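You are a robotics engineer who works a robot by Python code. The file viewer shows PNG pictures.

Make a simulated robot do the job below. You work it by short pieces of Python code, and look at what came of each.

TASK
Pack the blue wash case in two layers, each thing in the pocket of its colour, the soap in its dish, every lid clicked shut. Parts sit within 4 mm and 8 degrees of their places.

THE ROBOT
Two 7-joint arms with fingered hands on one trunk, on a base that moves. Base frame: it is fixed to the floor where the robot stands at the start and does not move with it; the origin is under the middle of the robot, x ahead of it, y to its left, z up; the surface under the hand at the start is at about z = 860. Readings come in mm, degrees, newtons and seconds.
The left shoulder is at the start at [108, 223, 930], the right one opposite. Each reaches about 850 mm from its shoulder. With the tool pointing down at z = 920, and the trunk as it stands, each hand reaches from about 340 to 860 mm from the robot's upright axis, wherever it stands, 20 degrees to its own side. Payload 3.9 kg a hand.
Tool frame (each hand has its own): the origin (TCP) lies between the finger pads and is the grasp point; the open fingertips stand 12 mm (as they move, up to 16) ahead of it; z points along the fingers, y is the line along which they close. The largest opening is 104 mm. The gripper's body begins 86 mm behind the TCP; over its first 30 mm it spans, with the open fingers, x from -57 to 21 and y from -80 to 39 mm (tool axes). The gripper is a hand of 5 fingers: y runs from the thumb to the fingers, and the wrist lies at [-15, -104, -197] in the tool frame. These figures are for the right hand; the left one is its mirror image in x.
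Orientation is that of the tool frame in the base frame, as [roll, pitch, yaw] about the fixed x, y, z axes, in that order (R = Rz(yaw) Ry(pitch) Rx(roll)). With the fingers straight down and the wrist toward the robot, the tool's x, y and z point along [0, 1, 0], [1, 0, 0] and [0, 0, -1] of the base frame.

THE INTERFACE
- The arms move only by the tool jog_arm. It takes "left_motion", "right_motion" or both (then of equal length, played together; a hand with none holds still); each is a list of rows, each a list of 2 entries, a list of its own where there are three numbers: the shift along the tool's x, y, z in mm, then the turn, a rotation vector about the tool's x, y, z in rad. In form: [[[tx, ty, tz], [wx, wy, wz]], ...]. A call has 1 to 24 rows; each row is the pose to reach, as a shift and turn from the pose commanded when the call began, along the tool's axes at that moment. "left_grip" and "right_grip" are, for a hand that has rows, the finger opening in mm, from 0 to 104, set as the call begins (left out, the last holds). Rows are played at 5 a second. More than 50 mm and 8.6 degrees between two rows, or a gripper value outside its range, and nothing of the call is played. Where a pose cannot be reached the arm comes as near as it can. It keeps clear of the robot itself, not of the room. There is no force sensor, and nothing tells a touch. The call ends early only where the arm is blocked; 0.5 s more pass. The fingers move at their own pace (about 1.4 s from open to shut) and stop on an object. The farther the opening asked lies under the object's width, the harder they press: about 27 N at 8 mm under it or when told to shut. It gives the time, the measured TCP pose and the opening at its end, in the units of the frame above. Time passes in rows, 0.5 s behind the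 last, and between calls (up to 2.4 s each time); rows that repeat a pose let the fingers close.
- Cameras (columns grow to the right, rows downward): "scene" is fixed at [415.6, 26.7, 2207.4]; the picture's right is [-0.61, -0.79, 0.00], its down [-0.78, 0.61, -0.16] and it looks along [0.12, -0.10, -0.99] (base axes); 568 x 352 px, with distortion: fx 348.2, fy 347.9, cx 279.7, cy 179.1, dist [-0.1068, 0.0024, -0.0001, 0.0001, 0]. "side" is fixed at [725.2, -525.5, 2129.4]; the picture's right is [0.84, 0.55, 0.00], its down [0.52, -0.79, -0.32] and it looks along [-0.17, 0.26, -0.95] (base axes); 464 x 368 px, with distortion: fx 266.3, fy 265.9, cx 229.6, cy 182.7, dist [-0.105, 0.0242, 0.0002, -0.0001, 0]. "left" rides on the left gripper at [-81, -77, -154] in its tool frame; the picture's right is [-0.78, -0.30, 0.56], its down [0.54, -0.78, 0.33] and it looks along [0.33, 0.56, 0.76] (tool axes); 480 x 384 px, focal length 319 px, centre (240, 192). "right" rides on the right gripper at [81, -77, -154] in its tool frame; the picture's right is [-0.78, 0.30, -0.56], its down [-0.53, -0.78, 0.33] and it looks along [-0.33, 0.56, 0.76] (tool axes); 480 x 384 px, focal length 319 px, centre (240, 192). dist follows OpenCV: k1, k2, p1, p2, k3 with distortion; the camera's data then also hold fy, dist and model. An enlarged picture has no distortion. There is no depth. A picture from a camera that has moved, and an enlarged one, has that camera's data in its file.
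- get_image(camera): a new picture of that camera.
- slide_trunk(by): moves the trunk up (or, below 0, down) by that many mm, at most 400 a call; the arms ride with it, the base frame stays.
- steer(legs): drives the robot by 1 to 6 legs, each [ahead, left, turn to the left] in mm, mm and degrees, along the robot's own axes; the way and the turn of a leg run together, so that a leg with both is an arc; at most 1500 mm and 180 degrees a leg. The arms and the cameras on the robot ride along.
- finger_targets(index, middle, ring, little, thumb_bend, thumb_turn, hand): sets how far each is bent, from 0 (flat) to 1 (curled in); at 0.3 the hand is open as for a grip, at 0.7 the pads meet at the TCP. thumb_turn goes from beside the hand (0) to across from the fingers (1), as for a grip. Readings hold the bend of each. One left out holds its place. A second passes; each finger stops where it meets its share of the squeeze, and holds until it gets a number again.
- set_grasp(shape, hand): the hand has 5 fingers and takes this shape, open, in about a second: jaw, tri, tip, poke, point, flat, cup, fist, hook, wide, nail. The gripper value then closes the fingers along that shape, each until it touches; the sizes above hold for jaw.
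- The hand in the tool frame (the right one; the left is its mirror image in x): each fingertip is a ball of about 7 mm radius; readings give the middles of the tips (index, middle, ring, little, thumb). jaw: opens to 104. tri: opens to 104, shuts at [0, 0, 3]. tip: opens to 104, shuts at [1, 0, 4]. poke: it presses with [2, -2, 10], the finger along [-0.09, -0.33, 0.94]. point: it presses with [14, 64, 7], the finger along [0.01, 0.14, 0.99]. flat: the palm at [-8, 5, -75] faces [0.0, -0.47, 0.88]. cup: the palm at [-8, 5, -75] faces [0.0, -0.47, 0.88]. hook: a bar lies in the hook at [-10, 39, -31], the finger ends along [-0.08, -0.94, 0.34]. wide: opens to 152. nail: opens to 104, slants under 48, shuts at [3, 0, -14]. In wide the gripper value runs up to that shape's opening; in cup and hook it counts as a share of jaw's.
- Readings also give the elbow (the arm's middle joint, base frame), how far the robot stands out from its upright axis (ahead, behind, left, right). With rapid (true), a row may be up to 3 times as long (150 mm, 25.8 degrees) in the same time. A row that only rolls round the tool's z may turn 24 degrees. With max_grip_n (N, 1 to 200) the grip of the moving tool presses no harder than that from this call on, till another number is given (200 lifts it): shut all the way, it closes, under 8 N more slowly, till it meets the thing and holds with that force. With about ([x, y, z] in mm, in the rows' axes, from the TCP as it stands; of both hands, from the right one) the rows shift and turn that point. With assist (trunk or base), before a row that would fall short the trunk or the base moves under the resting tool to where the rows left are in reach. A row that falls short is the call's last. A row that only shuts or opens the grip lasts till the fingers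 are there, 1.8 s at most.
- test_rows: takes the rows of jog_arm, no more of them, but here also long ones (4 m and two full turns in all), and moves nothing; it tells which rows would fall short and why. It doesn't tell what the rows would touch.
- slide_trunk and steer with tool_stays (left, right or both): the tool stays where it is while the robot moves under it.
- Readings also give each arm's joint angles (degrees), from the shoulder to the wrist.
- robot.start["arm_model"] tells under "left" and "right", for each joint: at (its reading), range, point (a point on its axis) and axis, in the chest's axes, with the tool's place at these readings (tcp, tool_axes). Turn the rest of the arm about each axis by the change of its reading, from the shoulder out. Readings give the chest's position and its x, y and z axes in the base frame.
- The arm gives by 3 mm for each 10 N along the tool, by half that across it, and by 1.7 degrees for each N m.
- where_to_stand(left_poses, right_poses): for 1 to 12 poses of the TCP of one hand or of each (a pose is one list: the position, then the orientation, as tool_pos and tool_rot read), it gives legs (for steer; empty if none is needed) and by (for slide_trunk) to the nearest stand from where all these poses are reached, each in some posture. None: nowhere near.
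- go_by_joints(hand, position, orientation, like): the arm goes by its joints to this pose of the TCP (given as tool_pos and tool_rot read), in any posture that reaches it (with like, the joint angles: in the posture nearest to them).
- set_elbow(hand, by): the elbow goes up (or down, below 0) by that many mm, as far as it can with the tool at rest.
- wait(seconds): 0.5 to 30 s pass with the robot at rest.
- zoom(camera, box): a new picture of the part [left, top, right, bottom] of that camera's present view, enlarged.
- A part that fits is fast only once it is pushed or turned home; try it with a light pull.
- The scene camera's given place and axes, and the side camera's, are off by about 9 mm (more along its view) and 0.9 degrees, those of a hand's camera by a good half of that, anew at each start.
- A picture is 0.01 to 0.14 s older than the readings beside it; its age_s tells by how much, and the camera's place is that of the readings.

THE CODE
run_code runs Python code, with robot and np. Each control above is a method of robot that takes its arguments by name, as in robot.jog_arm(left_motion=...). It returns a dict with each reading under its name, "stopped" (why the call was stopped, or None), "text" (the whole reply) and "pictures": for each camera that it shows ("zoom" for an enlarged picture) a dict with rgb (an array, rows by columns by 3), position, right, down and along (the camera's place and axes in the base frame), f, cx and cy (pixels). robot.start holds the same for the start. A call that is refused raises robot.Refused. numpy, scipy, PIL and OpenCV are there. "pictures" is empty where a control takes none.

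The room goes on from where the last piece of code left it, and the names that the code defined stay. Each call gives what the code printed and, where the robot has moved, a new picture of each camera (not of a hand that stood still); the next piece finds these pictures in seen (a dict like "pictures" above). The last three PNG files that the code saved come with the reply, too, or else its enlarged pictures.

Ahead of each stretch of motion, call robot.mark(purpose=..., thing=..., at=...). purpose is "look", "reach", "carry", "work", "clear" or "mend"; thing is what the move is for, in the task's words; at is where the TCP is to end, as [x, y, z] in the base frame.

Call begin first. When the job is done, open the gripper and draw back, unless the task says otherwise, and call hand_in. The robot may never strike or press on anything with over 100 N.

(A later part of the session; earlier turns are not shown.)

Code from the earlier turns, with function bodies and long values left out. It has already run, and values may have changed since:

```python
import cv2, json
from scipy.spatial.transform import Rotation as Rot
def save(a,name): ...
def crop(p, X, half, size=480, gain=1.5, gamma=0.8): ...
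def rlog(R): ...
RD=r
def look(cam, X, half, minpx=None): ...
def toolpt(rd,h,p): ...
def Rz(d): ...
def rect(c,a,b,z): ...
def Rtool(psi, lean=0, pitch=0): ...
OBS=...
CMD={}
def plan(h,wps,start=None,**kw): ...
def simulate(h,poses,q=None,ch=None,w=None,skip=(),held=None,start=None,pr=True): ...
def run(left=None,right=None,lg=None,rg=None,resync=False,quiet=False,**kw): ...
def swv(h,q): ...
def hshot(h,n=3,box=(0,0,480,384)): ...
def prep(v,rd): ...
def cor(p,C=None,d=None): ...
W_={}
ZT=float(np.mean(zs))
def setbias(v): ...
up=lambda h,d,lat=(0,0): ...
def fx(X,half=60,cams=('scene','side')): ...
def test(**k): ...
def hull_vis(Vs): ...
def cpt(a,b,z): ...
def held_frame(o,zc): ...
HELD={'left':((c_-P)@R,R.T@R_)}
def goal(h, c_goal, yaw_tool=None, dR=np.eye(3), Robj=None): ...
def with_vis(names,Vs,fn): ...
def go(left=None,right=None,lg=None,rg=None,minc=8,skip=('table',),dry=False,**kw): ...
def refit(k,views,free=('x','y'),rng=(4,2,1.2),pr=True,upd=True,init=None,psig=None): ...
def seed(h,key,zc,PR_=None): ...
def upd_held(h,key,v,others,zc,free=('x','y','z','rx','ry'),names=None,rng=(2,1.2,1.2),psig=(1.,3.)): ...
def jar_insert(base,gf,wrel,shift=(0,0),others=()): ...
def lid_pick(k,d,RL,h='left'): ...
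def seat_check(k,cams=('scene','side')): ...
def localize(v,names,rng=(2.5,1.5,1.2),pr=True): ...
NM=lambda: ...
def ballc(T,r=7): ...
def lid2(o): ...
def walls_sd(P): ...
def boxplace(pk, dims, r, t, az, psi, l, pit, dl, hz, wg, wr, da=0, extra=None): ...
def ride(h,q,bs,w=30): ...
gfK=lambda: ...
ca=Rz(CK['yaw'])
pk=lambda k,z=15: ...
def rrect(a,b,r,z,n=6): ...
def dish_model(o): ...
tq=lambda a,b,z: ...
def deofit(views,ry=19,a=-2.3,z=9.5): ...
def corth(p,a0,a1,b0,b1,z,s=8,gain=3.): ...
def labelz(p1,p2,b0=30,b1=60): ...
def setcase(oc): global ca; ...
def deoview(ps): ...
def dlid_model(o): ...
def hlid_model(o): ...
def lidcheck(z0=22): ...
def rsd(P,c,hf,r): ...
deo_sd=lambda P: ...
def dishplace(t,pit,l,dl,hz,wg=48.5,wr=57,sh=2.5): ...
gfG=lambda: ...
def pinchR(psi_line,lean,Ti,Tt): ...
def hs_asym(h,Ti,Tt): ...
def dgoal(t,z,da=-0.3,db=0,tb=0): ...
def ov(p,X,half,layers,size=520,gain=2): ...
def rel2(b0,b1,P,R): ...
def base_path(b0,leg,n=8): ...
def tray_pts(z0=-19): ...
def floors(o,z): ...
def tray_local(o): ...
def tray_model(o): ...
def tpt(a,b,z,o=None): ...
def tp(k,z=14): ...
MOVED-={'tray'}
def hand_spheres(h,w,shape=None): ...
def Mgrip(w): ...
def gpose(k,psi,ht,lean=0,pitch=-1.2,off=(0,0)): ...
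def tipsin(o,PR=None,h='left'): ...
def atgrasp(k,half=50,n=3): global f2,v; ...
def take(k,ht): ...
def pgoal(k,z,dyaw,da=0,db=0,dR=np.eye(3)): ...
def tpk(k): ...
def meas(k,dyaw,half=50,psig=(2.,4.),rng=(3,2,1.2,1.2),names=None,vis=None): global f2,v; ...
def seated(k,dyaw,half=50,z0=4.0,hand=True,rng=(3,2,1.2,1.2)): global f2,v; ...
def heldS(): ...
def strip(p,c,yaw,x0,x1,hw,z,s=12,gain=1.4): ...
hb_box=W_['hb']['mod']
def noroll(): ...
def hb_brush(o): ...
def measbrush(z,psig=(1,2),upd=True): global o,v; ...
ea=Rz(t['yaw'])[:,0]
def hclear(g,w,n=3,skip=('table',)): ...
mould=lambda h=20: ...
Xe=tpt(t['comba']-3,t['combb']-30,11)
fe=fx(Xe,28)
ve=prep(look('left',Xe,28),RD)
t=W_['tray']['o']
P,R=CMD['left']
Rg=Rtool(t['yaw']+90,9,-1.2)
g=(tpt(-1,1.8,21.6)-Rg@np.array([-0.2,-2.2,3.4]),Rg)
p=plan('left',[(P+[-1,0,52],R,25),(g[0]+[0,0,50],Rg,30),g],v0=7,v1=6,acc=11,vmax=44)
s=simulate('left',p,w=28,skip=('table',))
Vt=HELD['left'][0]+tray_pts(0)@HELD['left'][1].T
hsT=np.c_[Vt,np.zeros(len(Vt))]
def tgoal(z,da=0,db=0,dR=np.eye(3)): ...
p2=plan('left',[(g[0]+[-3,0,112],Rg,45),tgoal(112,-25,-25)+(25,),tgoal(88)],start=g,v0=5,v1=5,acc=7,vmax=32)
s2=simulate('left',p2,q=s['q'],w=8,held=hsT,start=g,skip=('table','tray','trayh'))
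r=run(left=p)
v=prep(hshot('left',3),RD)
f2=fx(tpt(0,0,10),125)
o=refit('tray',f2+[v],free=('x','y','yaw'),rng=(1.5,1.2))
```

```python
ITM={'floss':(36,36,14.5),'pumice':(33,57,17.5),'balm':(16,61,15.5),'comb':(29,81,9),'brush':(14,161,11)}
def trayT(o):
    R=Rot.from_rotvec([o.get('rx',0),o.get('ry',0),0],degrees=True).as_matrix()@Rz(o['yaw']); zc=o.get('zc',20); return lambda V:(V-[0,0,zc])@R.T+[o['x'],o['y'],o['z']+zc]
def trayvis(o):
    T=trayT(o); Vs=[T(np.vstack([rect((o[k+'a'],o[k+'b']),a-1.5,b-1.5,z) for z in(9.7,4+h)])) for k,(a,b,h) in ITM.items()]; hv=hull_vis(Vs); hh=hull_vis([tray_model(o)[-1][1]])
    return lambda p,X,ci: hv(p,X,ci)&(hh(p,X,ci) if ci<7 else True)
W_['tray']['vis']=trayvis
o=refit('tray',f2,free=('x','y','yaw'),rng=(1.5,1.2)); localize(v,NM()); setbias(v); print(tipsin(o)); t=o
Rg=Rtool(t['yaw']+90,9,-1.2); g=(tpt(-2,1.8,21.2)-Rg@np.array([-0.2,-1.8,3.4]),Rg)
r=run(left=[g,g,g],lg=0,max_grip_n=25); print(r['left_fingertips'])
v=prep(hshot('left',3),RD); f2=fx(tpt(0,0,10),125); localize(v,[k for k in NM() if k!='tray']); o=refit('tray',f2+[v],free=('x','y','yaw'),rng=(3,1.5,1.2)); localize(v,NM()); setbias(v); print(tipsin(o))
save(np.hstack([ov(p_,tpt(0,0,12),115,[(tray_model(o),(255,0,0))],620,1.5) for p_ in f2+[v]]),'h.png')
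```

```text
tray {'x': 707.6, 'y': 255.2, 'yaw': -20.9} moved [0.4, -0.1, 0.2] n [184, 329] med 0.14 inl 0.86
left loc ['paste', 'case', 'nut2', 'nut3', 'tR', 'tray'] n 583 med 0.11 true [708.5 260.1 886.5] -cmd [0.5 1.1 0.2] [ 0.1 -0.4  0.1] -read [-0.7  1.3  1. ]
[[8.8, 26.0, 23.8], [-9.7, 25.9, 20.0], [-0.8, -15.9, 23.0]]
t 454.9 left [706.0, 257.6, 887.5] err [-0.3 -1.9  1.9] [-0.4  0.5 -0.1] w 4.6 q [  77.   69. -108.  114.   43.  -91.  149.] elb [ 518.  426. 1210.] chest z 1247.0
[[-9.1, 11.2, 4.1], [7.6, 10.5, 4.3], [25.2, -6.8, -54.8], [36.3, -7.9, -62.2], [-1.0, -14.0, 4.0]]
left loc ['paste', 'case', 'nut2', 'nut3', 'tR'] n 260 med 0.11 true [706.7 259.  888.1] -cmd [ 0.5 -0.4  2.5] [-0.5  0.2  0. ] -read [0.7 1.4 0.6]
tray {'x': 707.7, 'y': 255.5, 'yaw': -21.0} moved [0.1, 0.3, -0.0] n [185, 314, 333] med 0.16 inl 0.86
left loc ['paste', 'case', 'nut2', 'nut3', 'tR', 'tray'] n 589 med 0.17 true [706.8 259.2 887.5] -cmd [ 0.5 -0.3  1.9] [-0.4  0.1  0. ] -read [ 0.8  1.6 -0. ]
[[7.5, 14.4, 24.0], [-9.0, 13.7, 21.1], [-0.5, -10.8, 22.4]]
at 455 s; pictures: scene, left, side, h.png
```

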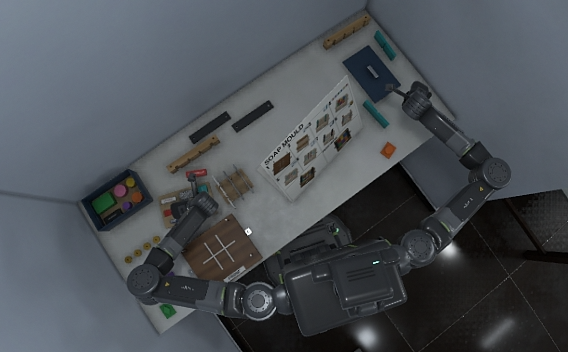

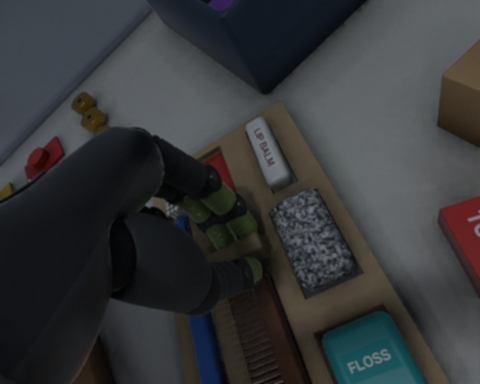

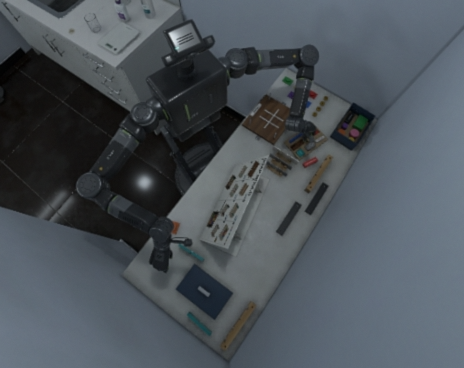

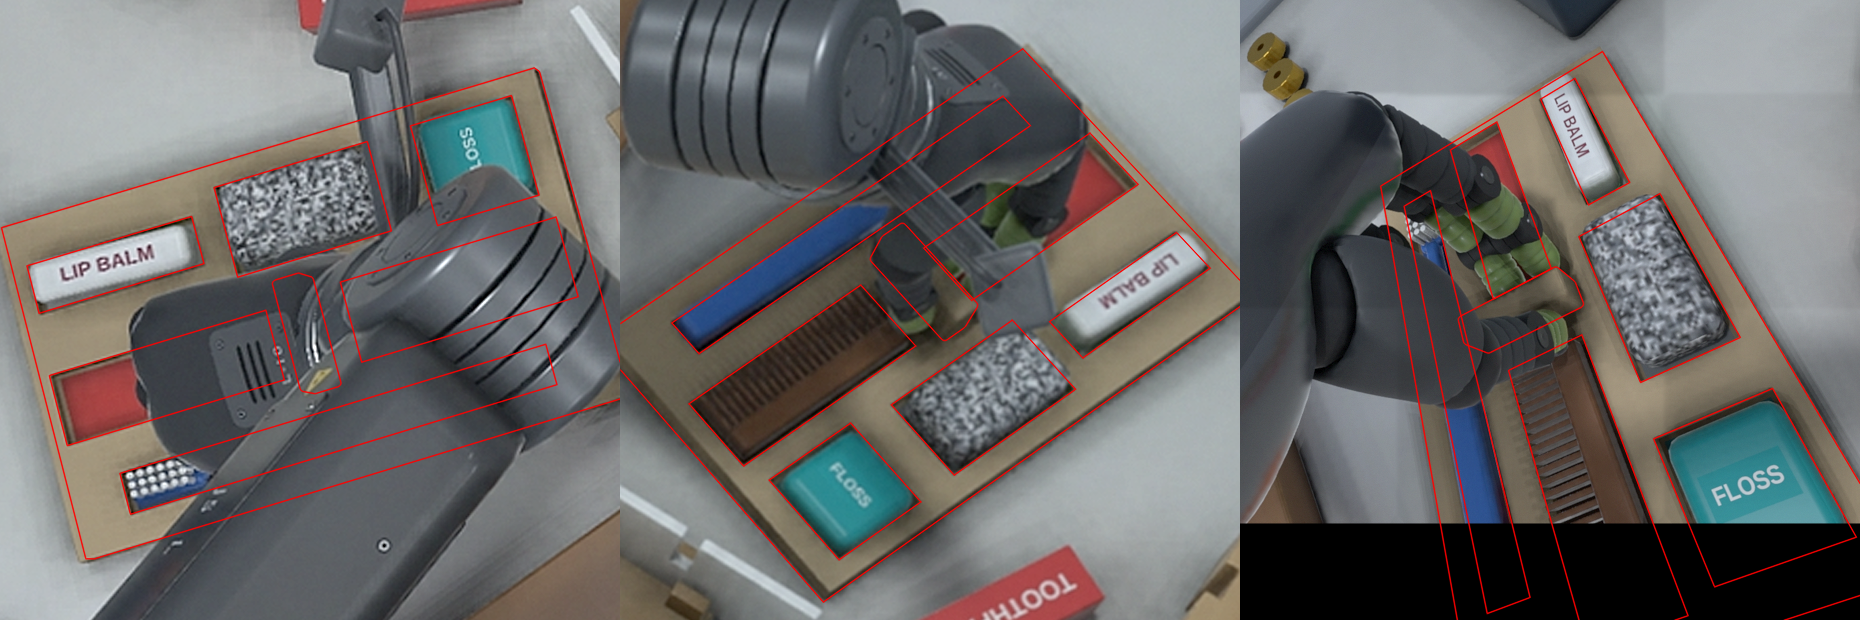

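```python
P,R=CMD['left']; HELD['left']=((tpt(0,0,0)-P)@R,R.T@Rz(o['yaw'])); MOVED.add('tray'); OBS.pop('tray'); OBS.pop('trayh')
robot.mark(purpose='carry',thing='tray (upper layer)',at=tgoal(40)[0].round(1).tolist())
r=run(left=[up('left',d) for d in(2,5,11,20,32)]); print(r['left_fingertips'])
def meastray(psig=(3,5),rng=(4,2,1.2,1.2),names=None):
    global v,f2,o
    seed('left','tray',20); v=prep(hshot('left',3),RD); f2=fx(toolpt(RD,'left',[0,0,20]),130)
    o=upd_held('left','tray',v,f2,20,free=('x','y','z','rx','ry','yaw'),rng=rng,psig=psig,names=names); c_,R_=held_frame(o,20)
    print('in case frame',((c_-cpt(0,0,0))@ca).round(1),np.degrees(rlog(ca.T@R_)).round(1))
    save(np.hstack([ov(p_,c_+[0,0,10],125,[(tray_model(o),(255,0,0))],620,1.7) for p_ in f2+[v]]),'h.png')
meastray()
```

```text
t 457.2 left [705.2, 258.9, 915.0] err [-1.6 -0.3 -4.5] [ 0.4  0.5 -0.2] w 0.0 q [  80.   71. -106.  117.   45.  -95.  146.] elb [ 512.  431. 1220.] chest z 1248.2
[[-10.2, 7.2, 4.8], [9.1, -0.3, 1.9], [25.1, -7.2, -55.7], [36.2, -9.0, -62.0], [-1.9, 2.3, 1.1]]
left loc ['paste', 'case', 'nut3', 'bar1'] n 311 med 0.22 true [706.  260.5 914.9] -cmd [-0.8  1.3 -4.6] [0.3 0.3 0. ] -read [ 0.8  1.6 -0.1]
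tray {'x': 706.5, 'y': 259.6, 'z': 882.5, 'rx': 0.1, 'ry': 2.3, 'yaw': -19.4} moved [-0.3, 2.8, -5.9, -0.2, 1.9, 1.6] n [56, 159, 142] med 0.60 inl 0.44
held in tool [ 4.8 -1.4 32. ] was [ 2.1 -3.5 26.4]
in case frame [-162.9 -211.2   21.5] [ -0.3   2.2 -15.7]
at 457 s; pictures: scene, left, side, h.png
```

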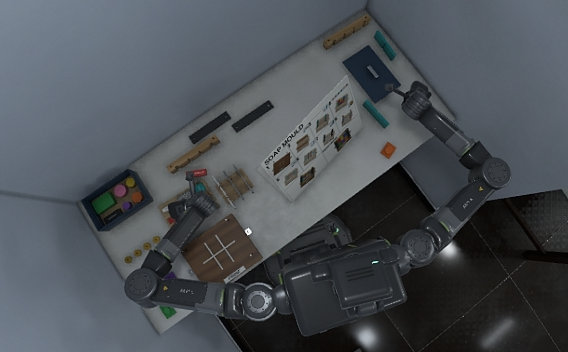

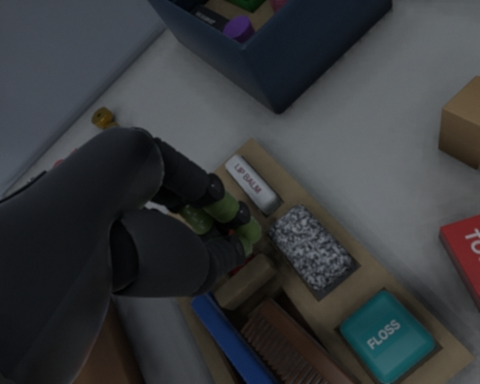

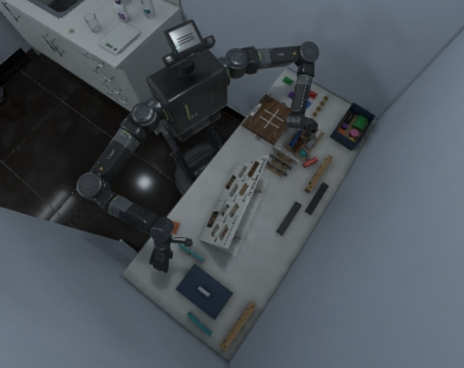

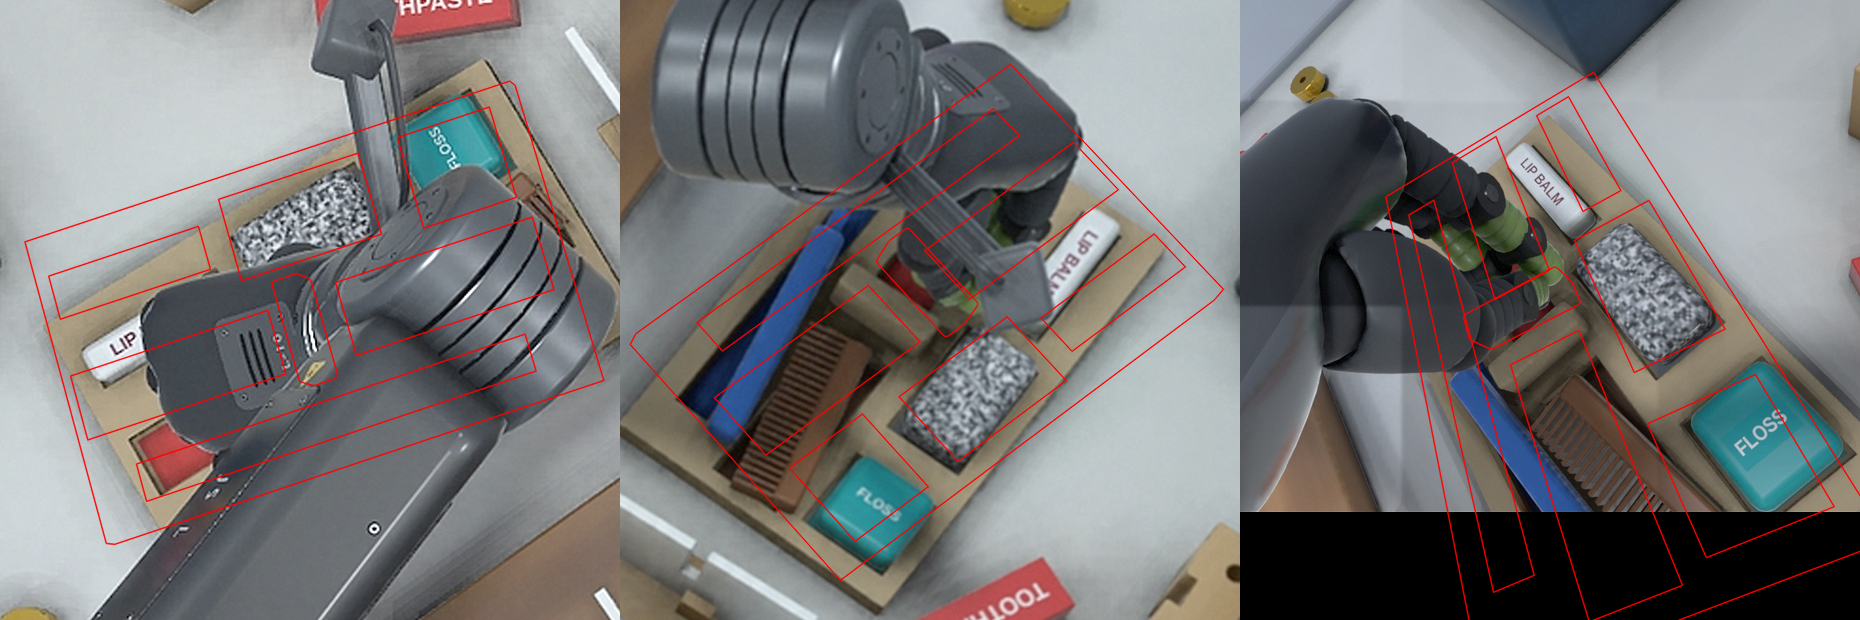

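```python
MOVED.add('tray'); v=prep(hshot('left',3),RD); localize(v,NM()); setbias(v); f2=fx([705,255,ZT+10],140)
best=None
for y0 in(-2,-6,-10):
  for dx,dy in((0,0),(-6,-6),(0,-8),(-6,2)):
    oo=refit('tray',f2+[v],free=('x','y','yaw'),init=dict(x=706+dx,y=253+dy,z=ZT,rx=0,ry=0,yaw=y0),rng=(8,4,2,1.2),upd=False)
save(np.hstack([crop(cor(p_),[705,255,ZT+10],135,800,1.5)['rgb'] for p_ in f2]),'h.png'); save(v['rgb']*1.5,'h2.png')
```

```text
left loc ['paste', 'case', 'nut3', 'bar1'] n 325 med 0.25 true [706.  260.5 914.9] -cmd [-0.  0. -0.] [-0.  0. -0.] -read [ 0.8  1.6 -0.1]
tray {'x': 700.1, 'y': 254.3, 'yaw': -4.7} moved [-5.9, 1.3, -2.7] n [115, 299, 287] med 0.50 inl 0.50
tray {'x': 698.5, 'y': 255.0, 'yaw': -5.8} moved [-1.5, 8.0, -3.8] n [138, 399, 323] med 0.28 inl 0.82
tray {'x': 702.6, 'y': 252.7, 'yaw': -2.9} moved [-3.4, 7.7, -0.9] n [119, 221, 227] med 0.53 inl 0.48
tray {'x': 698.5, 'y': 255.0, 'yaw': -5.8} moved [-1.5, -0.0, -3.8] n [138, 399, 324] med 0.27 inl 0.82
tray {'x': 698.5, 'y': 255.0, 'yaw': -5.8} moved [-7.5, 2.0, 0.2] n [138, 399, 324] med 0.28 inl 0.82
tray {'x': 698.5, 'y': 255.0, 'yaw': -5.8} moved [-1.5, 8.0, 0.2] n [138, 399, 323] med 0.27 inl 0.82
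tray {'x': 699.1, 'y': 248.9, 'yaw': -4.4} moved [-6.9, 3.9, 1.6] n [117, 213, 226] med 0.57 inl 0.42
tray {'x': 698.5, 'y': 255.0, 'yaw': -5.8} moved [-1.5, -0.0, 0.2] n [138, 399, 323] med 0.28 inl 0.82
tray {'x': 698.5, 'y': 255.0, 'yaw': -5.8} moved [-7.5, 2.0, 4.2] n [138, 400, 323] med 0.29 inl 0.82
tray {'x': 698.5, 'y': 255.0, 'yaw': -5.8} moved [-1.5, 8.0, 4.2] n [138, 400, 323] med 0.28 inl 0.82
tray {'x': 699.6, 'y': 245.0, 'yaw': -7.8} moved [-6.4, -0.0, 2.2] n [86, 210, 216] med 0.51 inl 0.49
tray {'x': 698.5, 'y': 255.0, 'yaw': -5.8} moved [-1.5, -0.0, 4.2] n [138, 399, 324] med 0.27 inl 0.82
at 457 s; pictures: h.png, h2.png
```

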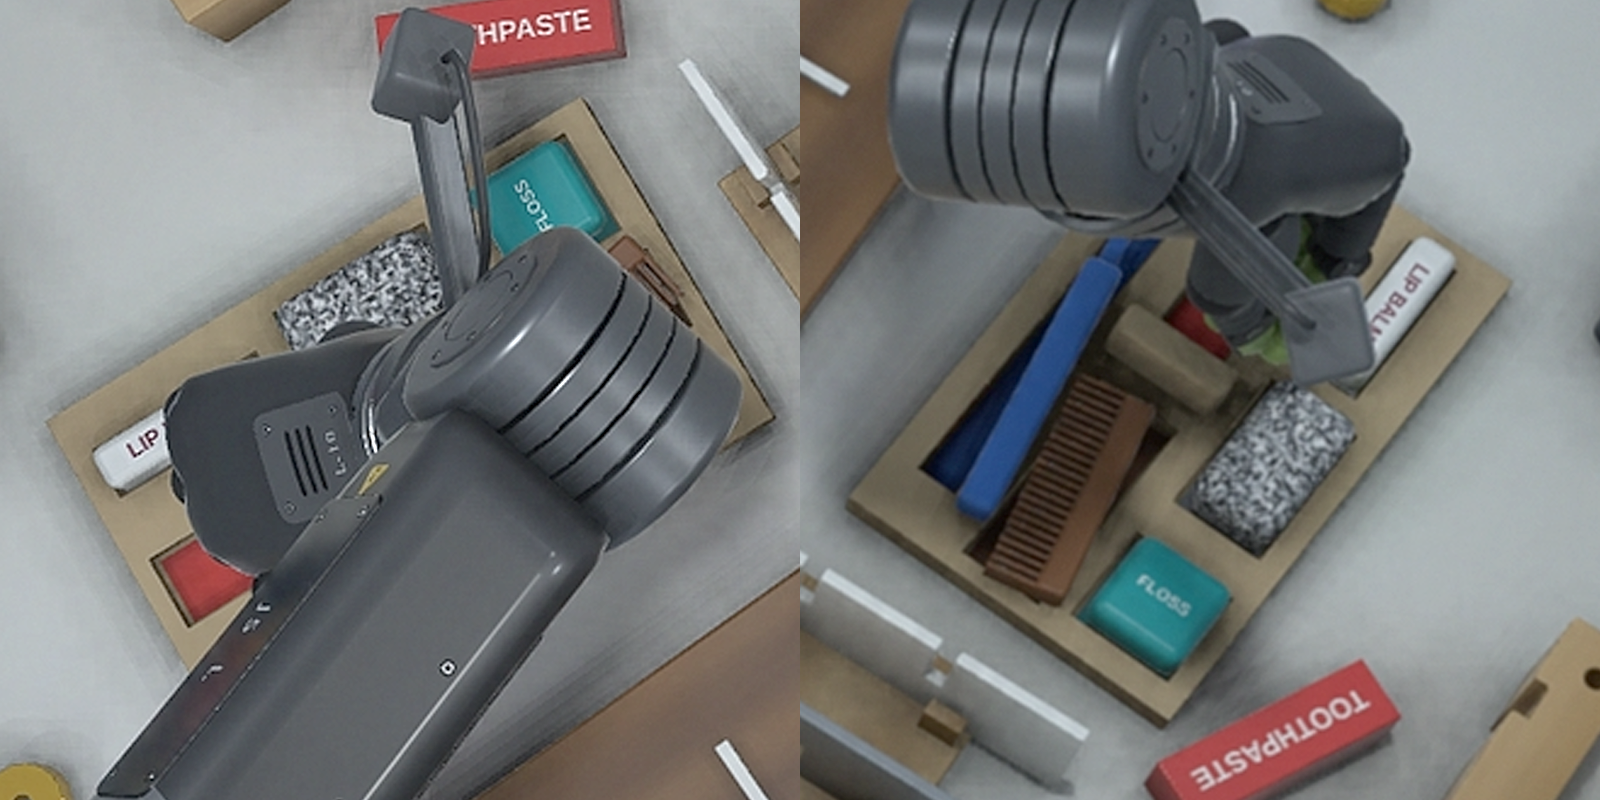

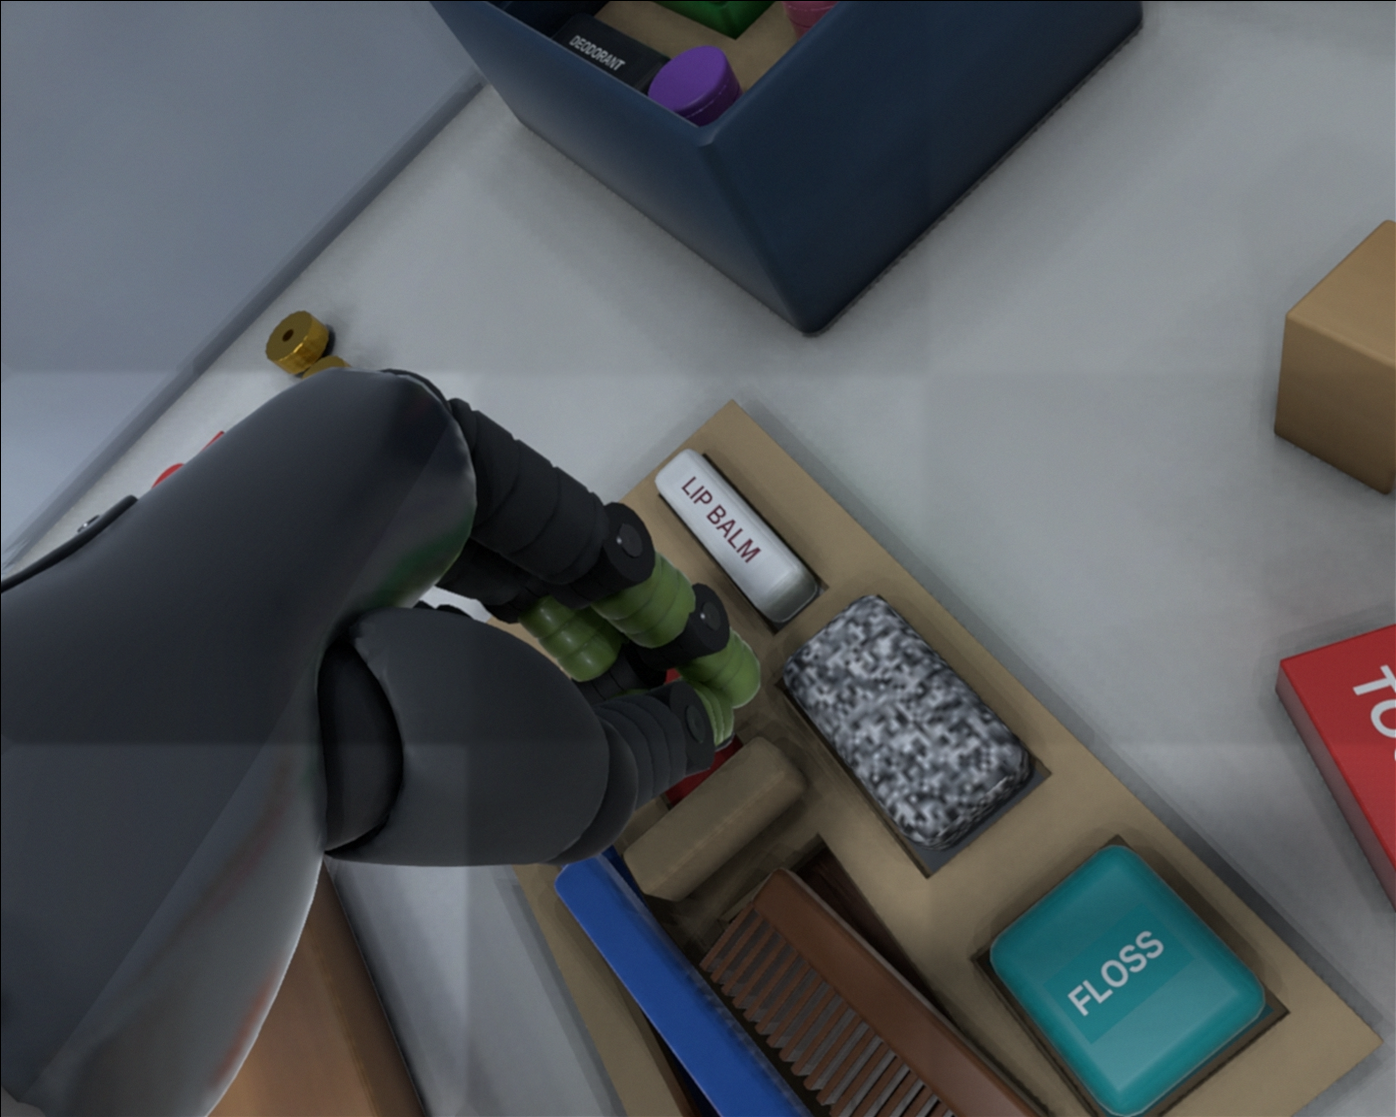

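```python
t=refit('tray',f2+[v],free=('x','y','yaw'),init=dict(x=698.5,y=255,z=ZT,rx=0,ry=0,yaw=-5.8),rng=(2,1.2)); MOVED-={'tray'}
OBS['tray']=(tpt(0,0,5),[64,103,5],t['yaw']); OBS['trayh']=(tpt(-8.6,1.8,19),[21.5,6,9],t['yaw'])
ITM={k:ITM[k] for k in('floss','pumice','balm')}
P,R=CMD['left']; Rm=Rtool(t['yaw'],0,-1.2); Pm=tpt(-25,-25,85)
p=plan('left',[(P+[0,0,25],Rtool(55,6,-1.2),20),(Pm,Rm)],v0=12,v1=10,acc=11,vmax=44)
robot.mark(purpose='mend',thing='toothbrush',at=Pm.round(1).tolist())
r=go(left=p,lg=30,max_grip_n=10)
v=prep(hshot('left',3),RD); localize(v,[k for k in NM() if k!='tray']); setbias(v); f2=fx(tpt(-20,-10,10),115)
save(np.hstack([crop(cor(p_),tpt(-20,-10,12),110,800,1.5)['rgb'] for p_ in f2]),'h.png'); save(v['rgb']*1.5,'h2.png')
```

```text
tray {'x': 698.5, 'y': 255.0, 'yaw': -5.8} moved [-0.0, -0.0, -0.0] n [138, 400, 323] med 0.28 inl 0.81
left rows 14 ikerr 0.1 jm 13 q [  84.   93. -108.  131.   35.  -54.   73.] elb [ 408.  498. 1242.] | hand-trayh 20@0, hand-tray 34@0, arm-wallL 69@13, hand-mould 87@13, hand-caseN 94@1
t 460.5 left [670.5, 232.4, 945.5] err [-0.6 -0.3 -0.6] [-0.1  0.2  0.3] w 29.0 q [  80.   93. -104.  131.   35.  -54.   74.] elb [ 408.  500. 1242.] chest z 1246.8
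left loc ['paste', 'case', 'nut0', 'black1', 'bar1'] n 366 med 0.09 true [669.8 232.8 946.5] -cmd [-1.3  0.1  0.4] [-0.   0.1  0.3] -read [-0.7  0.4  1. ]
at 460 s; pictures: scene, left, side, h.png, h2.png
```

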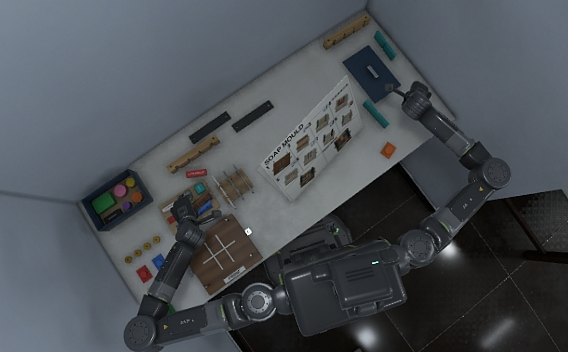

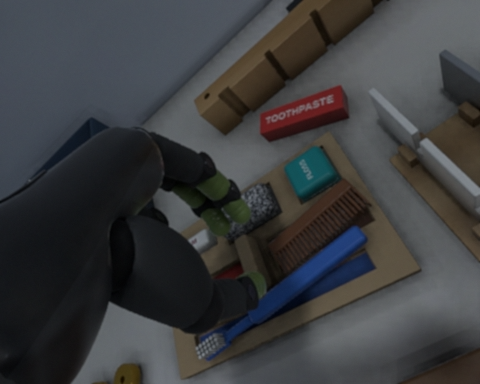

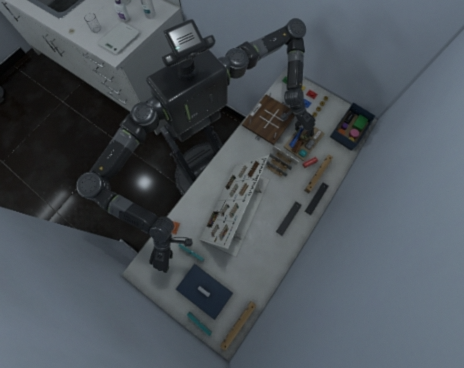

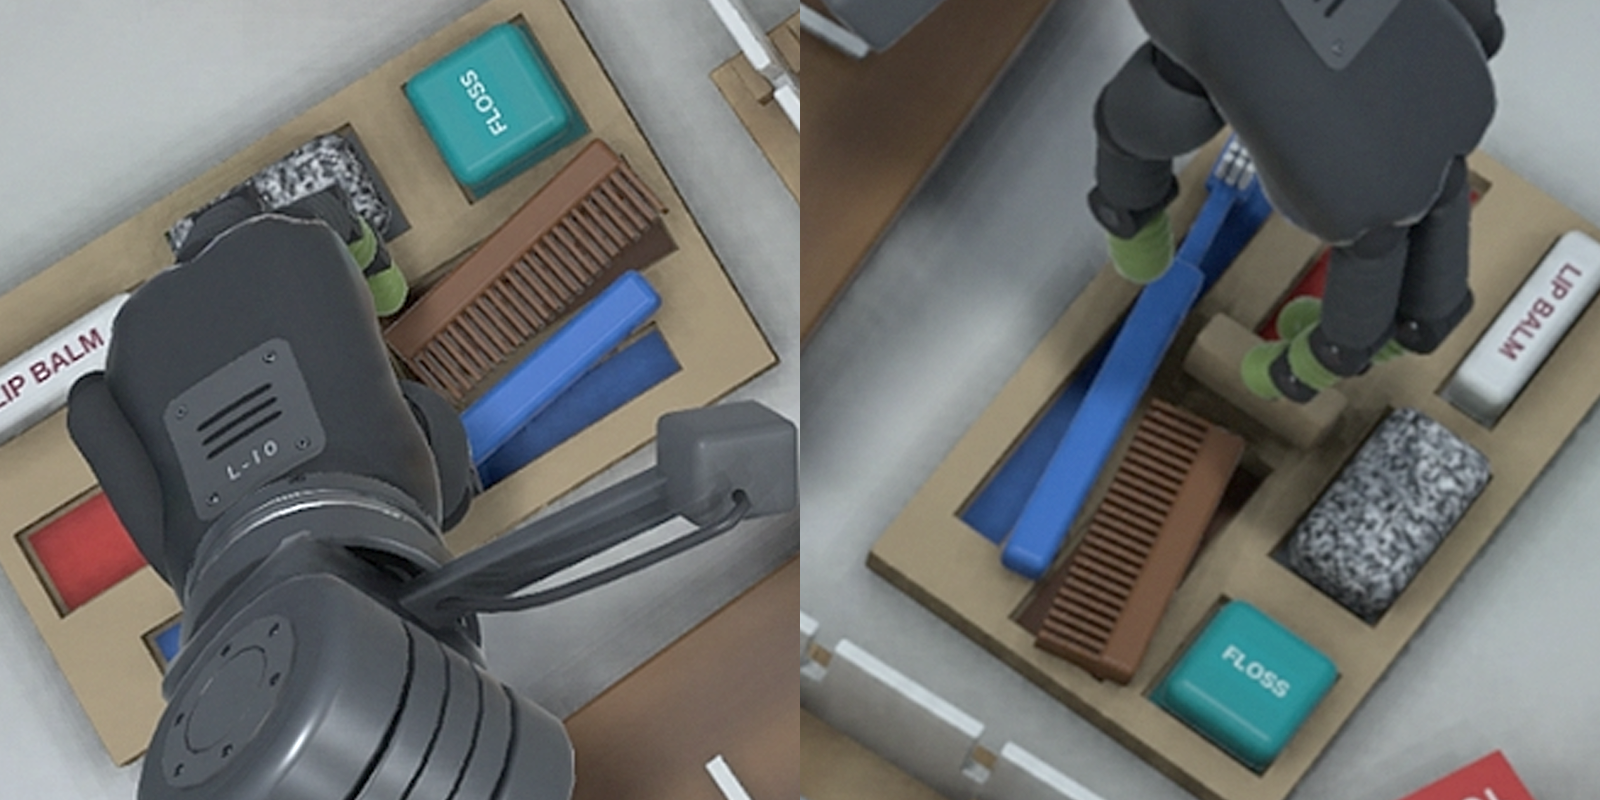

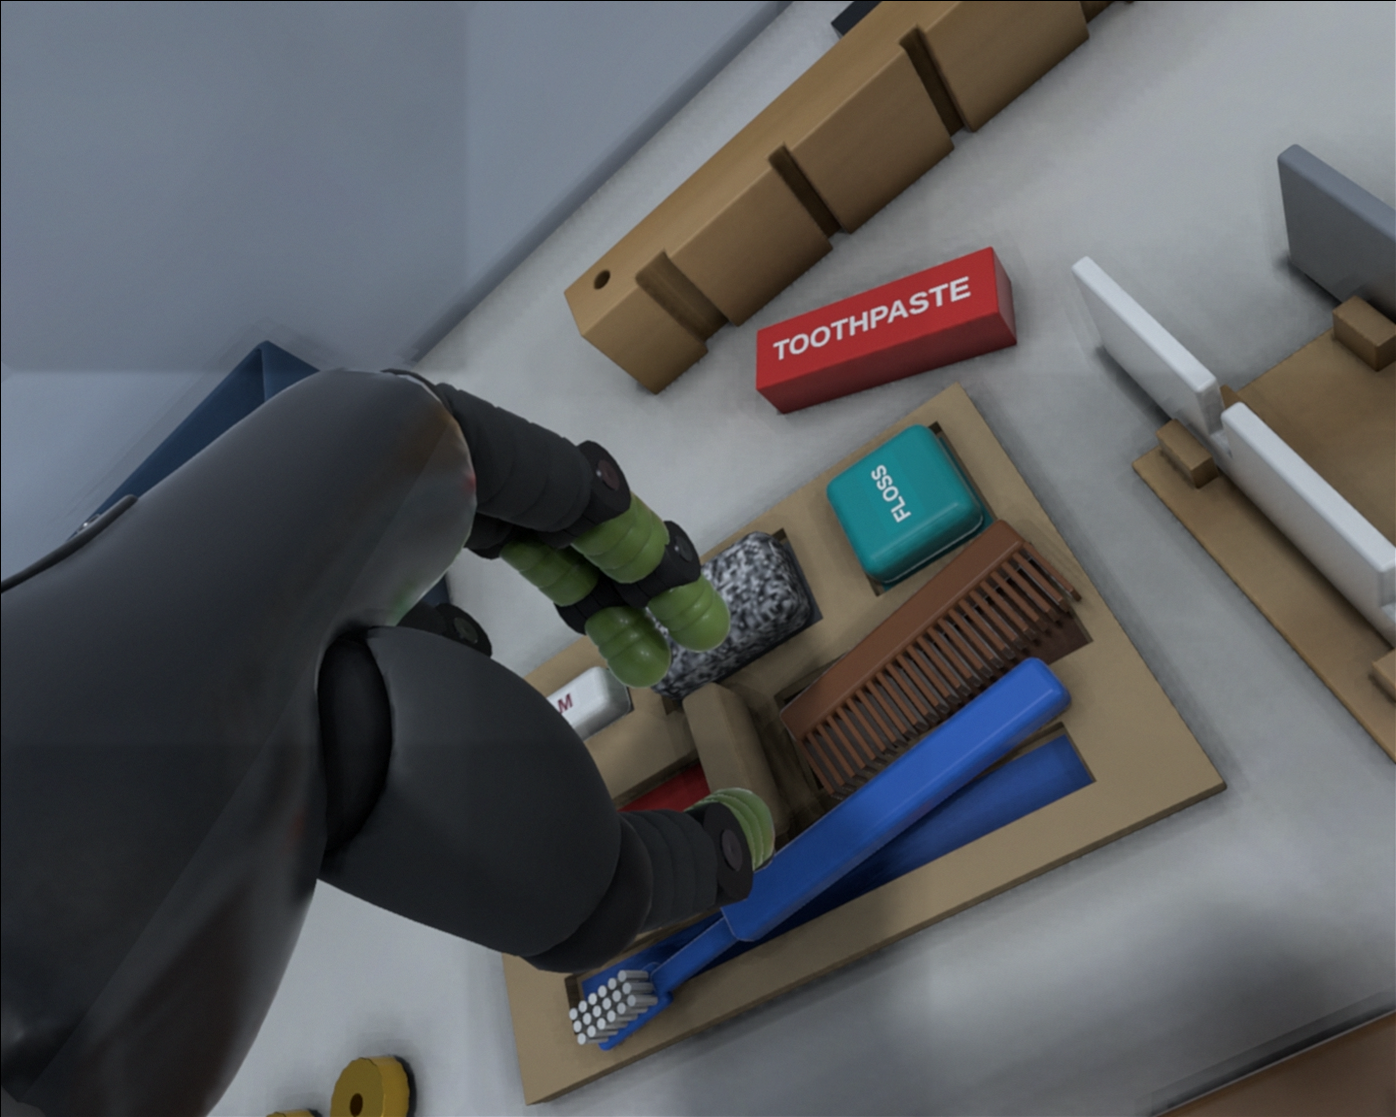

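```python
def mk(k,mod,o): W_[k]=dict(mod=mod,o=dict(o),free=[],o0=dict(o),vis=None,wl=1.)
c0=tpt(-43,3,9.7); mk('br',hb_brush,dict(x=c0[0],y=c0[1],z=c0[2],rx=0,ry=0,yaw=t['yaw']-90+10,zc=8,hh=5,bh=15.7))
c0=tpt(-6,-53,9.7); mk('cb',hb_box,dict(x=c0[0],y=c0[1],z=c0[2],rx=0,ry=0,yaw=t['yaw']+90+10,zc=8,a=79.6,b=27.6,h=8.6,r=1))
def rel(k,dyaw):
    o=W_[k]['o']; t=W_['tray']['o']; c_,R_=held_frame(o,o['zc']); Rt=Rz(t['yaw']); a=(c_-tpt(0,0,0))@Rt; e=np.degrees(rlog(Rt.T@R_@Rz(-dyaw))); print(k,'in tray',a.round(1),e.round(1)); return a,e
for k,dy in(('br',-90),('cb',90)):
    refit(k,f2+[v],free=('x','y','yaw'),rng=(4,2,1.2)); refit(k,f2+[v],free=('x','y','z','rx','ry','yaw'),rng=(1.5,1.2),psig=(1,2)); rel(k,dy)
L_=[(hb_brush(W_['br']['o'])+hb_box(W_['cb']['o']),(255,0,0)),(tpk('brush')+tpk('comb'),(255,255,0))]
save(np.hstack([ov(p_,tpt(-25,-10,14),95,L_,640,1.5) for p_ in f2+[v]]),'h.png')
```

```text
br {'x': 655.1, 'y': 261.0, 'yaw': -86.3} moved [-0.9, -1.4, -0.4] n [57, 94, 123] med 0.26 inl 0.78
br {'x': 655.3, 'y': 259.6, 'z': 870.5, 'rx': -0.2, 'ry': -0.9, 'yaw': -86.4} moved [0.2, -1.3, -0.2, -0.2, -0.9, -0.1] n [58, 97, 126] med 0.25 inl 0.78
br in tray [-43.3   0.2   9.5] [-0.1 -1.   9.5]
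cb {'x': 684.6, 'y': 198.8, 'yaw': 95.8} moved [-2.5, -4.1, 1.6] n [94, 94, 91] med 0.26 inl 0.72
cb {'x': 684.6, 'y': 198.6, 'z': 871.3, 'rx': 1.2, 'ry': 0.5, 'yaw': 95.9} moved [-0.0, -0.2, 0.5, 1.2, 0.5, 0.2] n [90, 98, 93] med 0.20 inl 0.75
cb in tray [ -8.2 -57.4  10.2] [ 1.2  0.5 11.8]
at 460 s; pictures: h.png
```

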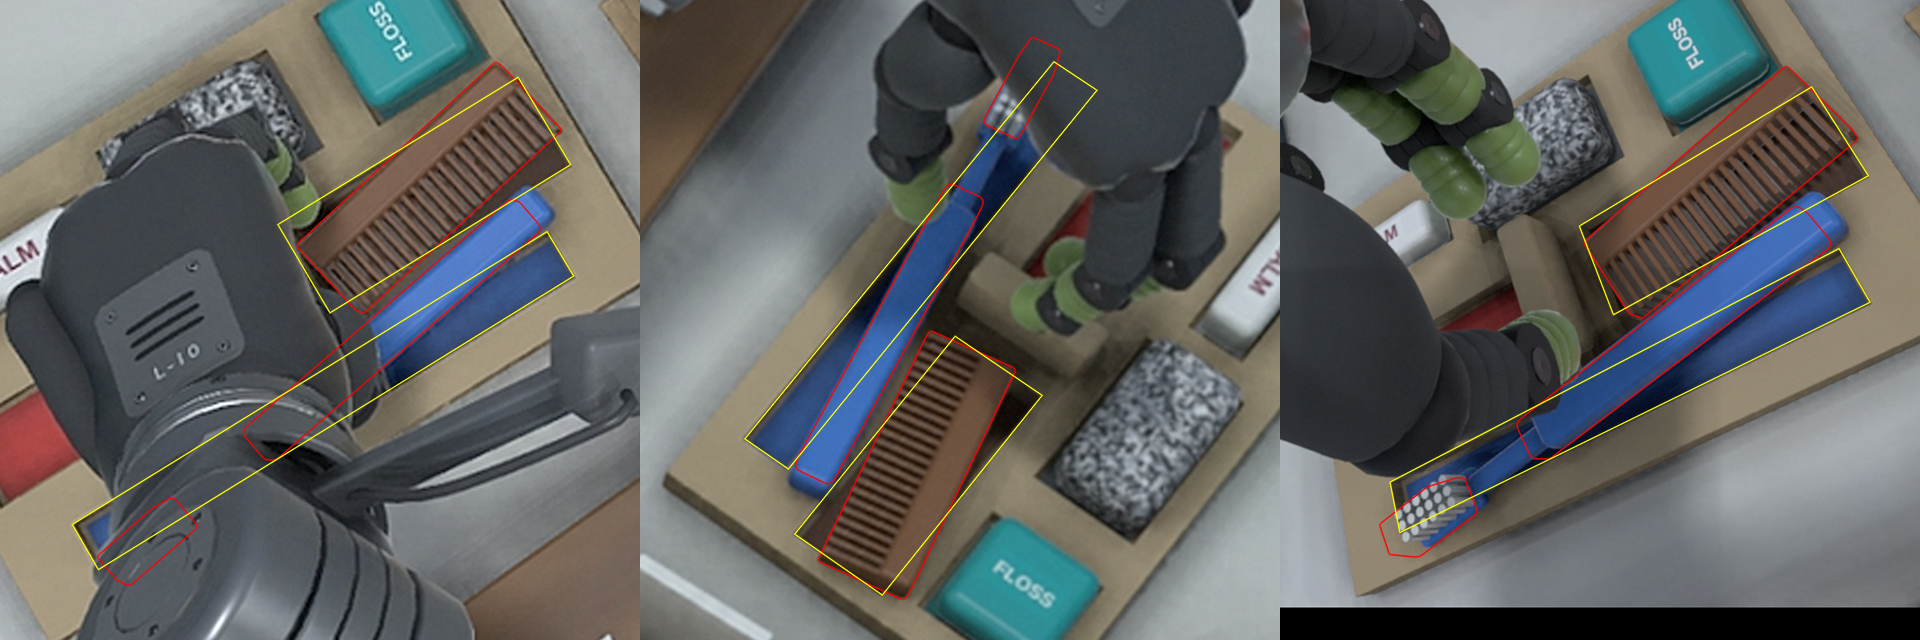

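```python
ob=W_['br']['o']; u=Rz(ob['yaw'])[:,0]; ob['x']+=6*u[0]; ob['y']+=6*u[1]
refit('br',f2+[v],free=('x','y','yaw'),rng=(2,1.2)); rel('br',-90)
def tmap(extra=[],s=7,a0=-70,a1=70,b0=-110,b1=100):
    t=W_['tray']['o']; im=np.full((int((a1-a0)*s),int((b1-b0)*s),3),255,np.uint8); f=lambda V:(lambda Q:np.c_[(b1-Q[:,1])*s,(a1-Q[:,0])*s].astype(np.float32))((V-tpt(0,0,0))@Rz(t['yaw']))
    for cur,col in [(tray_model(t),(150,150,0))]+extra:
        for ty,V in cur: cv2.polylines(im,[np.round(cv2.convexHull(f(V))[:,0]).astype(np.int32)],True,col,1,cv2.LINE_AA)
    for b in range(b0,b1,10): cv2.putText(im,str(b),(int((b1-b)*s)-12,12),0,.4,(0,0,0),1)
    for a in range(a0,a1,10): cv2.putText(im,str(a),(2,int((a1-a)*s)+4),0,.4,(0,0,0),1)
    return im
save(tmap([(hb_brush(W_['br']['o']),(0,0,255)),(hb_box(W_['cb']['o']),(200,60,0))]),'h2.png')
L_=[(hb_brush(W_['br']['o'])+hb_box(W_['cb']['o']),(255,0,0))]
save(np.hstack([ov(p_,tpt(-25,-10,14),95,L_,560,1.5) for p_ in f2+[v]]),'h.png')
```

```text
br {'x': 655.7, 'y': 253.6, 'yaw': -86.4} moved [0.0, 0.0, -0.0] n [70, 110, 145] med 0.23 inl 0.82
br in tray [-42.3  -5.7   9.5] [-0.1 -1.   9.5]
at 460 s; pictures: h2.png, h.png
```

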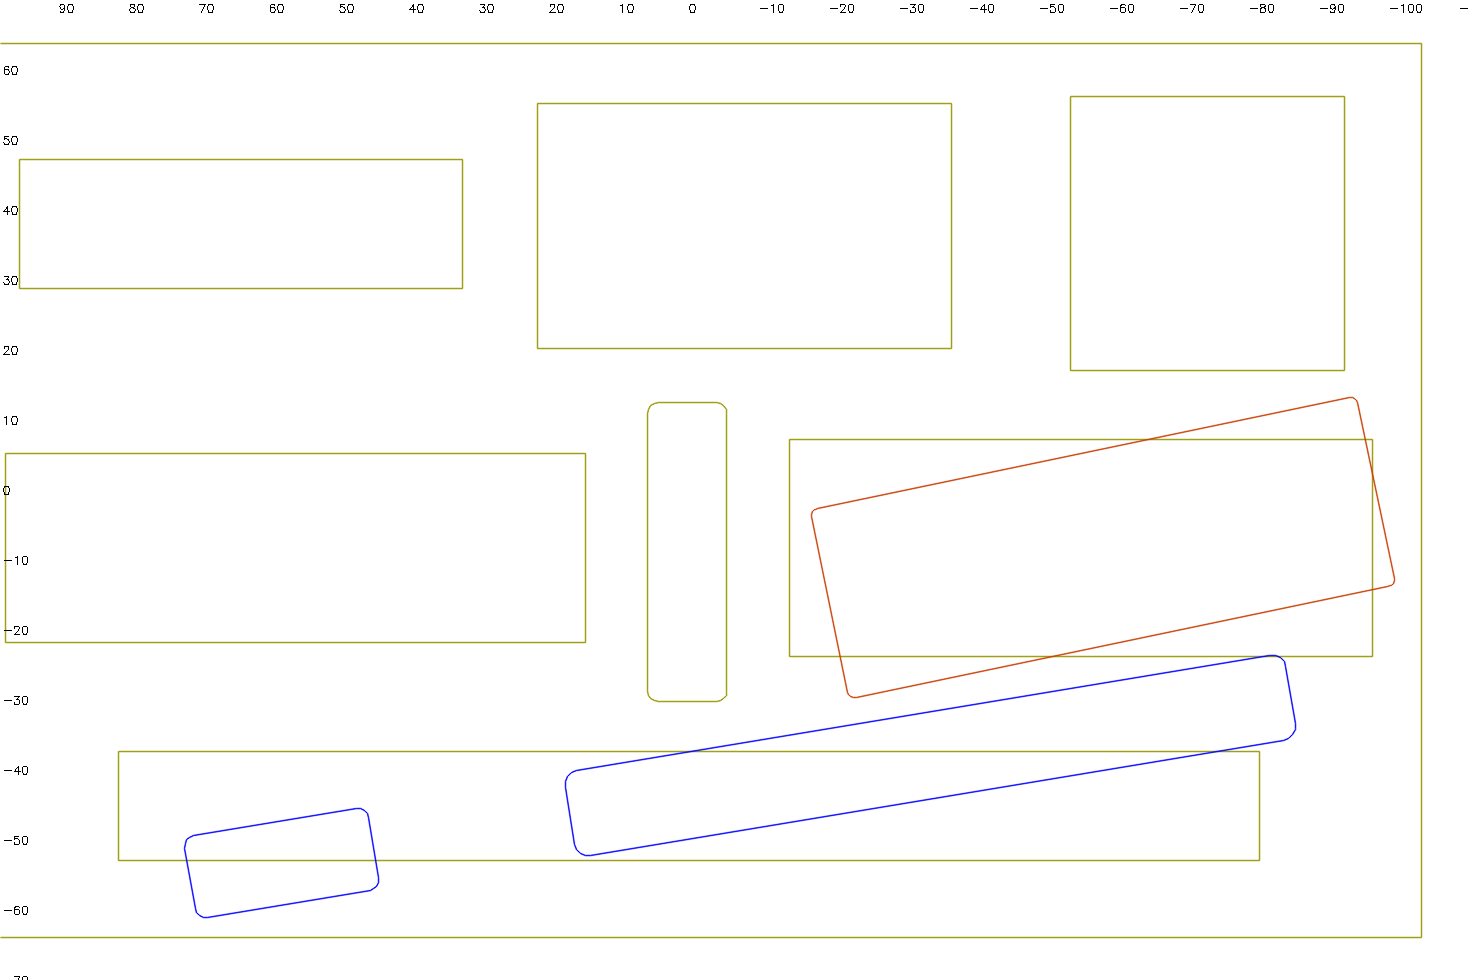

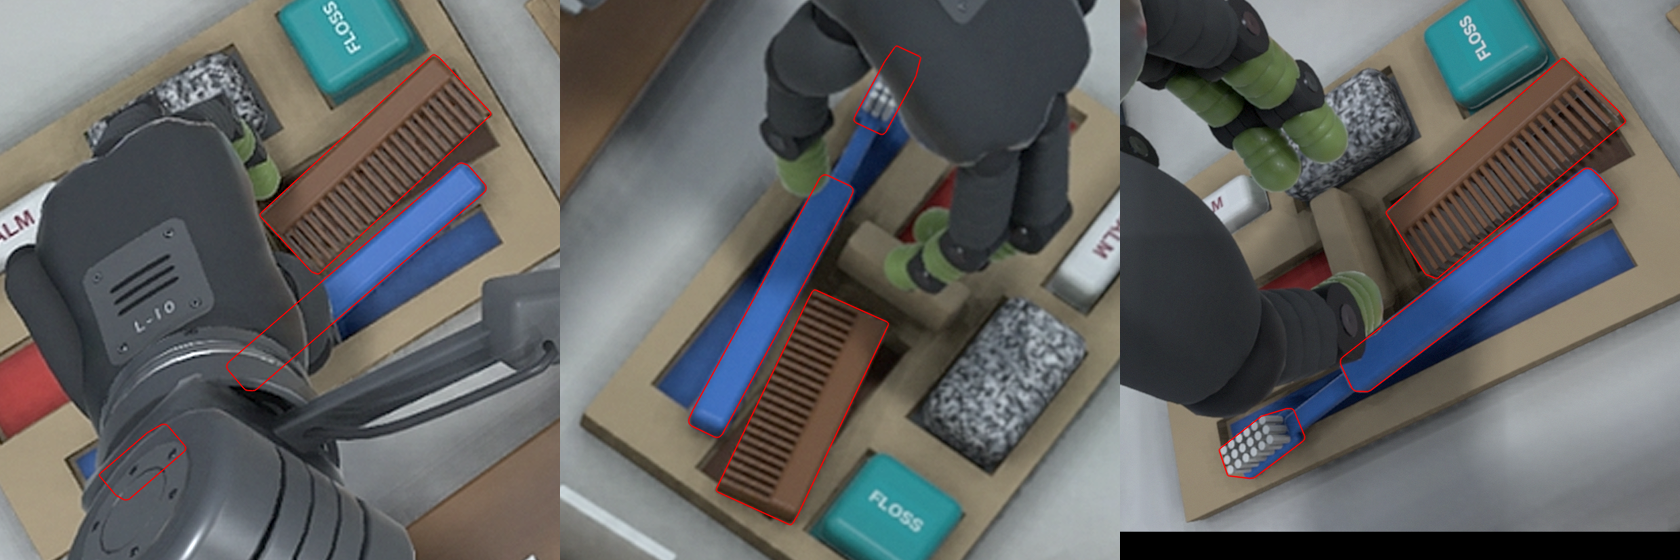

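```python
ob=W_['br']['o']; u=Rz(ob['yaw'])[:,0]; Xh=np.array([ob['x'],ob['y'],ZT])-u*66.8
Rg=Rtool(ob['yaw']+90,0,-1.6); g=(Xh+[0,0,18.6]-Rg@np.array([0,-1.2,3.5]),Rg); print(hclear(g,24,4))
p=plan('left',[(g[0]+[0,0,40],Rg,22),g],v0=10,v1=4,acc=9,vmax=36)
robot.mark(purpose='mend',thing='toothbrush',at=g[0].round(1).tolist())
r=go(left=p,lg=23,max_grip_n=7)
def look2(ks,X,half=60,n=3,fit=('x','y','yaw'),rng=(2,1.2),psig=None,extra=[]):
    global v,f2
    v=prep(hshot('left',n),RD); with_vis(NM(),[c[1] for k in('br','cb') for c in W_[k]['mod'](W_[k]['o'])],lambda:localize(v,NM())); setbias(v); f2=fx(X,max(half,70))
    for k in ks: refit(k,f2+[v],free=fit,rng=rng,psig=psig); rel(k,-90 if k=='br' else 90)
    T=CMD['left'][0]+np.array(RD['left_fingertips'])[[0,1,4]]@CMD['left'][1].T; print('tips',tipsin(W_['tray']['o']))
    L_=[([c for k in ks for c in W_[k]['mod'](W_[k]['o'])]+ballc(T),(255,0,0)),(tpk('brush')+tpk('comb'),(255,255,0))]
    save(np.hstack([ov(p_,X,half,L_,620,1.6) for p_ in f2+[v]]),'h.png')
look2(['br'],tpt(-45,10,14),95); print(tipsin(W_['br']['o']))
```

```text
[('tray', 1.8, 0), ('pin3', 33.2, 81), ('mould', 36.1, 17), ('trayh', 40.4, 0)]
left rows 8 ikerr 0.1 jm 13 q [  76.  100. -115.  124.   20.  -43.   86.] elb [ 369.  510. 1248.] | hand-tray 2@7, hand-pin3 33@7, hand-mould 34@7, hand-trayh 35@2, arm-wallL 55@4
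NOT RUN [('left', ('hand', 'tray'), 2, 7)]
Traceback (most recent call last):
  File "code268", line 5, in <module>
    r=go(left=p,lg=23,max_grip_n=7)
  File "code73", line 11, in go
    if bad: raise RuntimeError('guard')
            ^^^^^^^^^^^^^^^^^^^^^^^^^^^
RuntimeError: guard
at 460 s; pictures: none, as the robot has not moved
```

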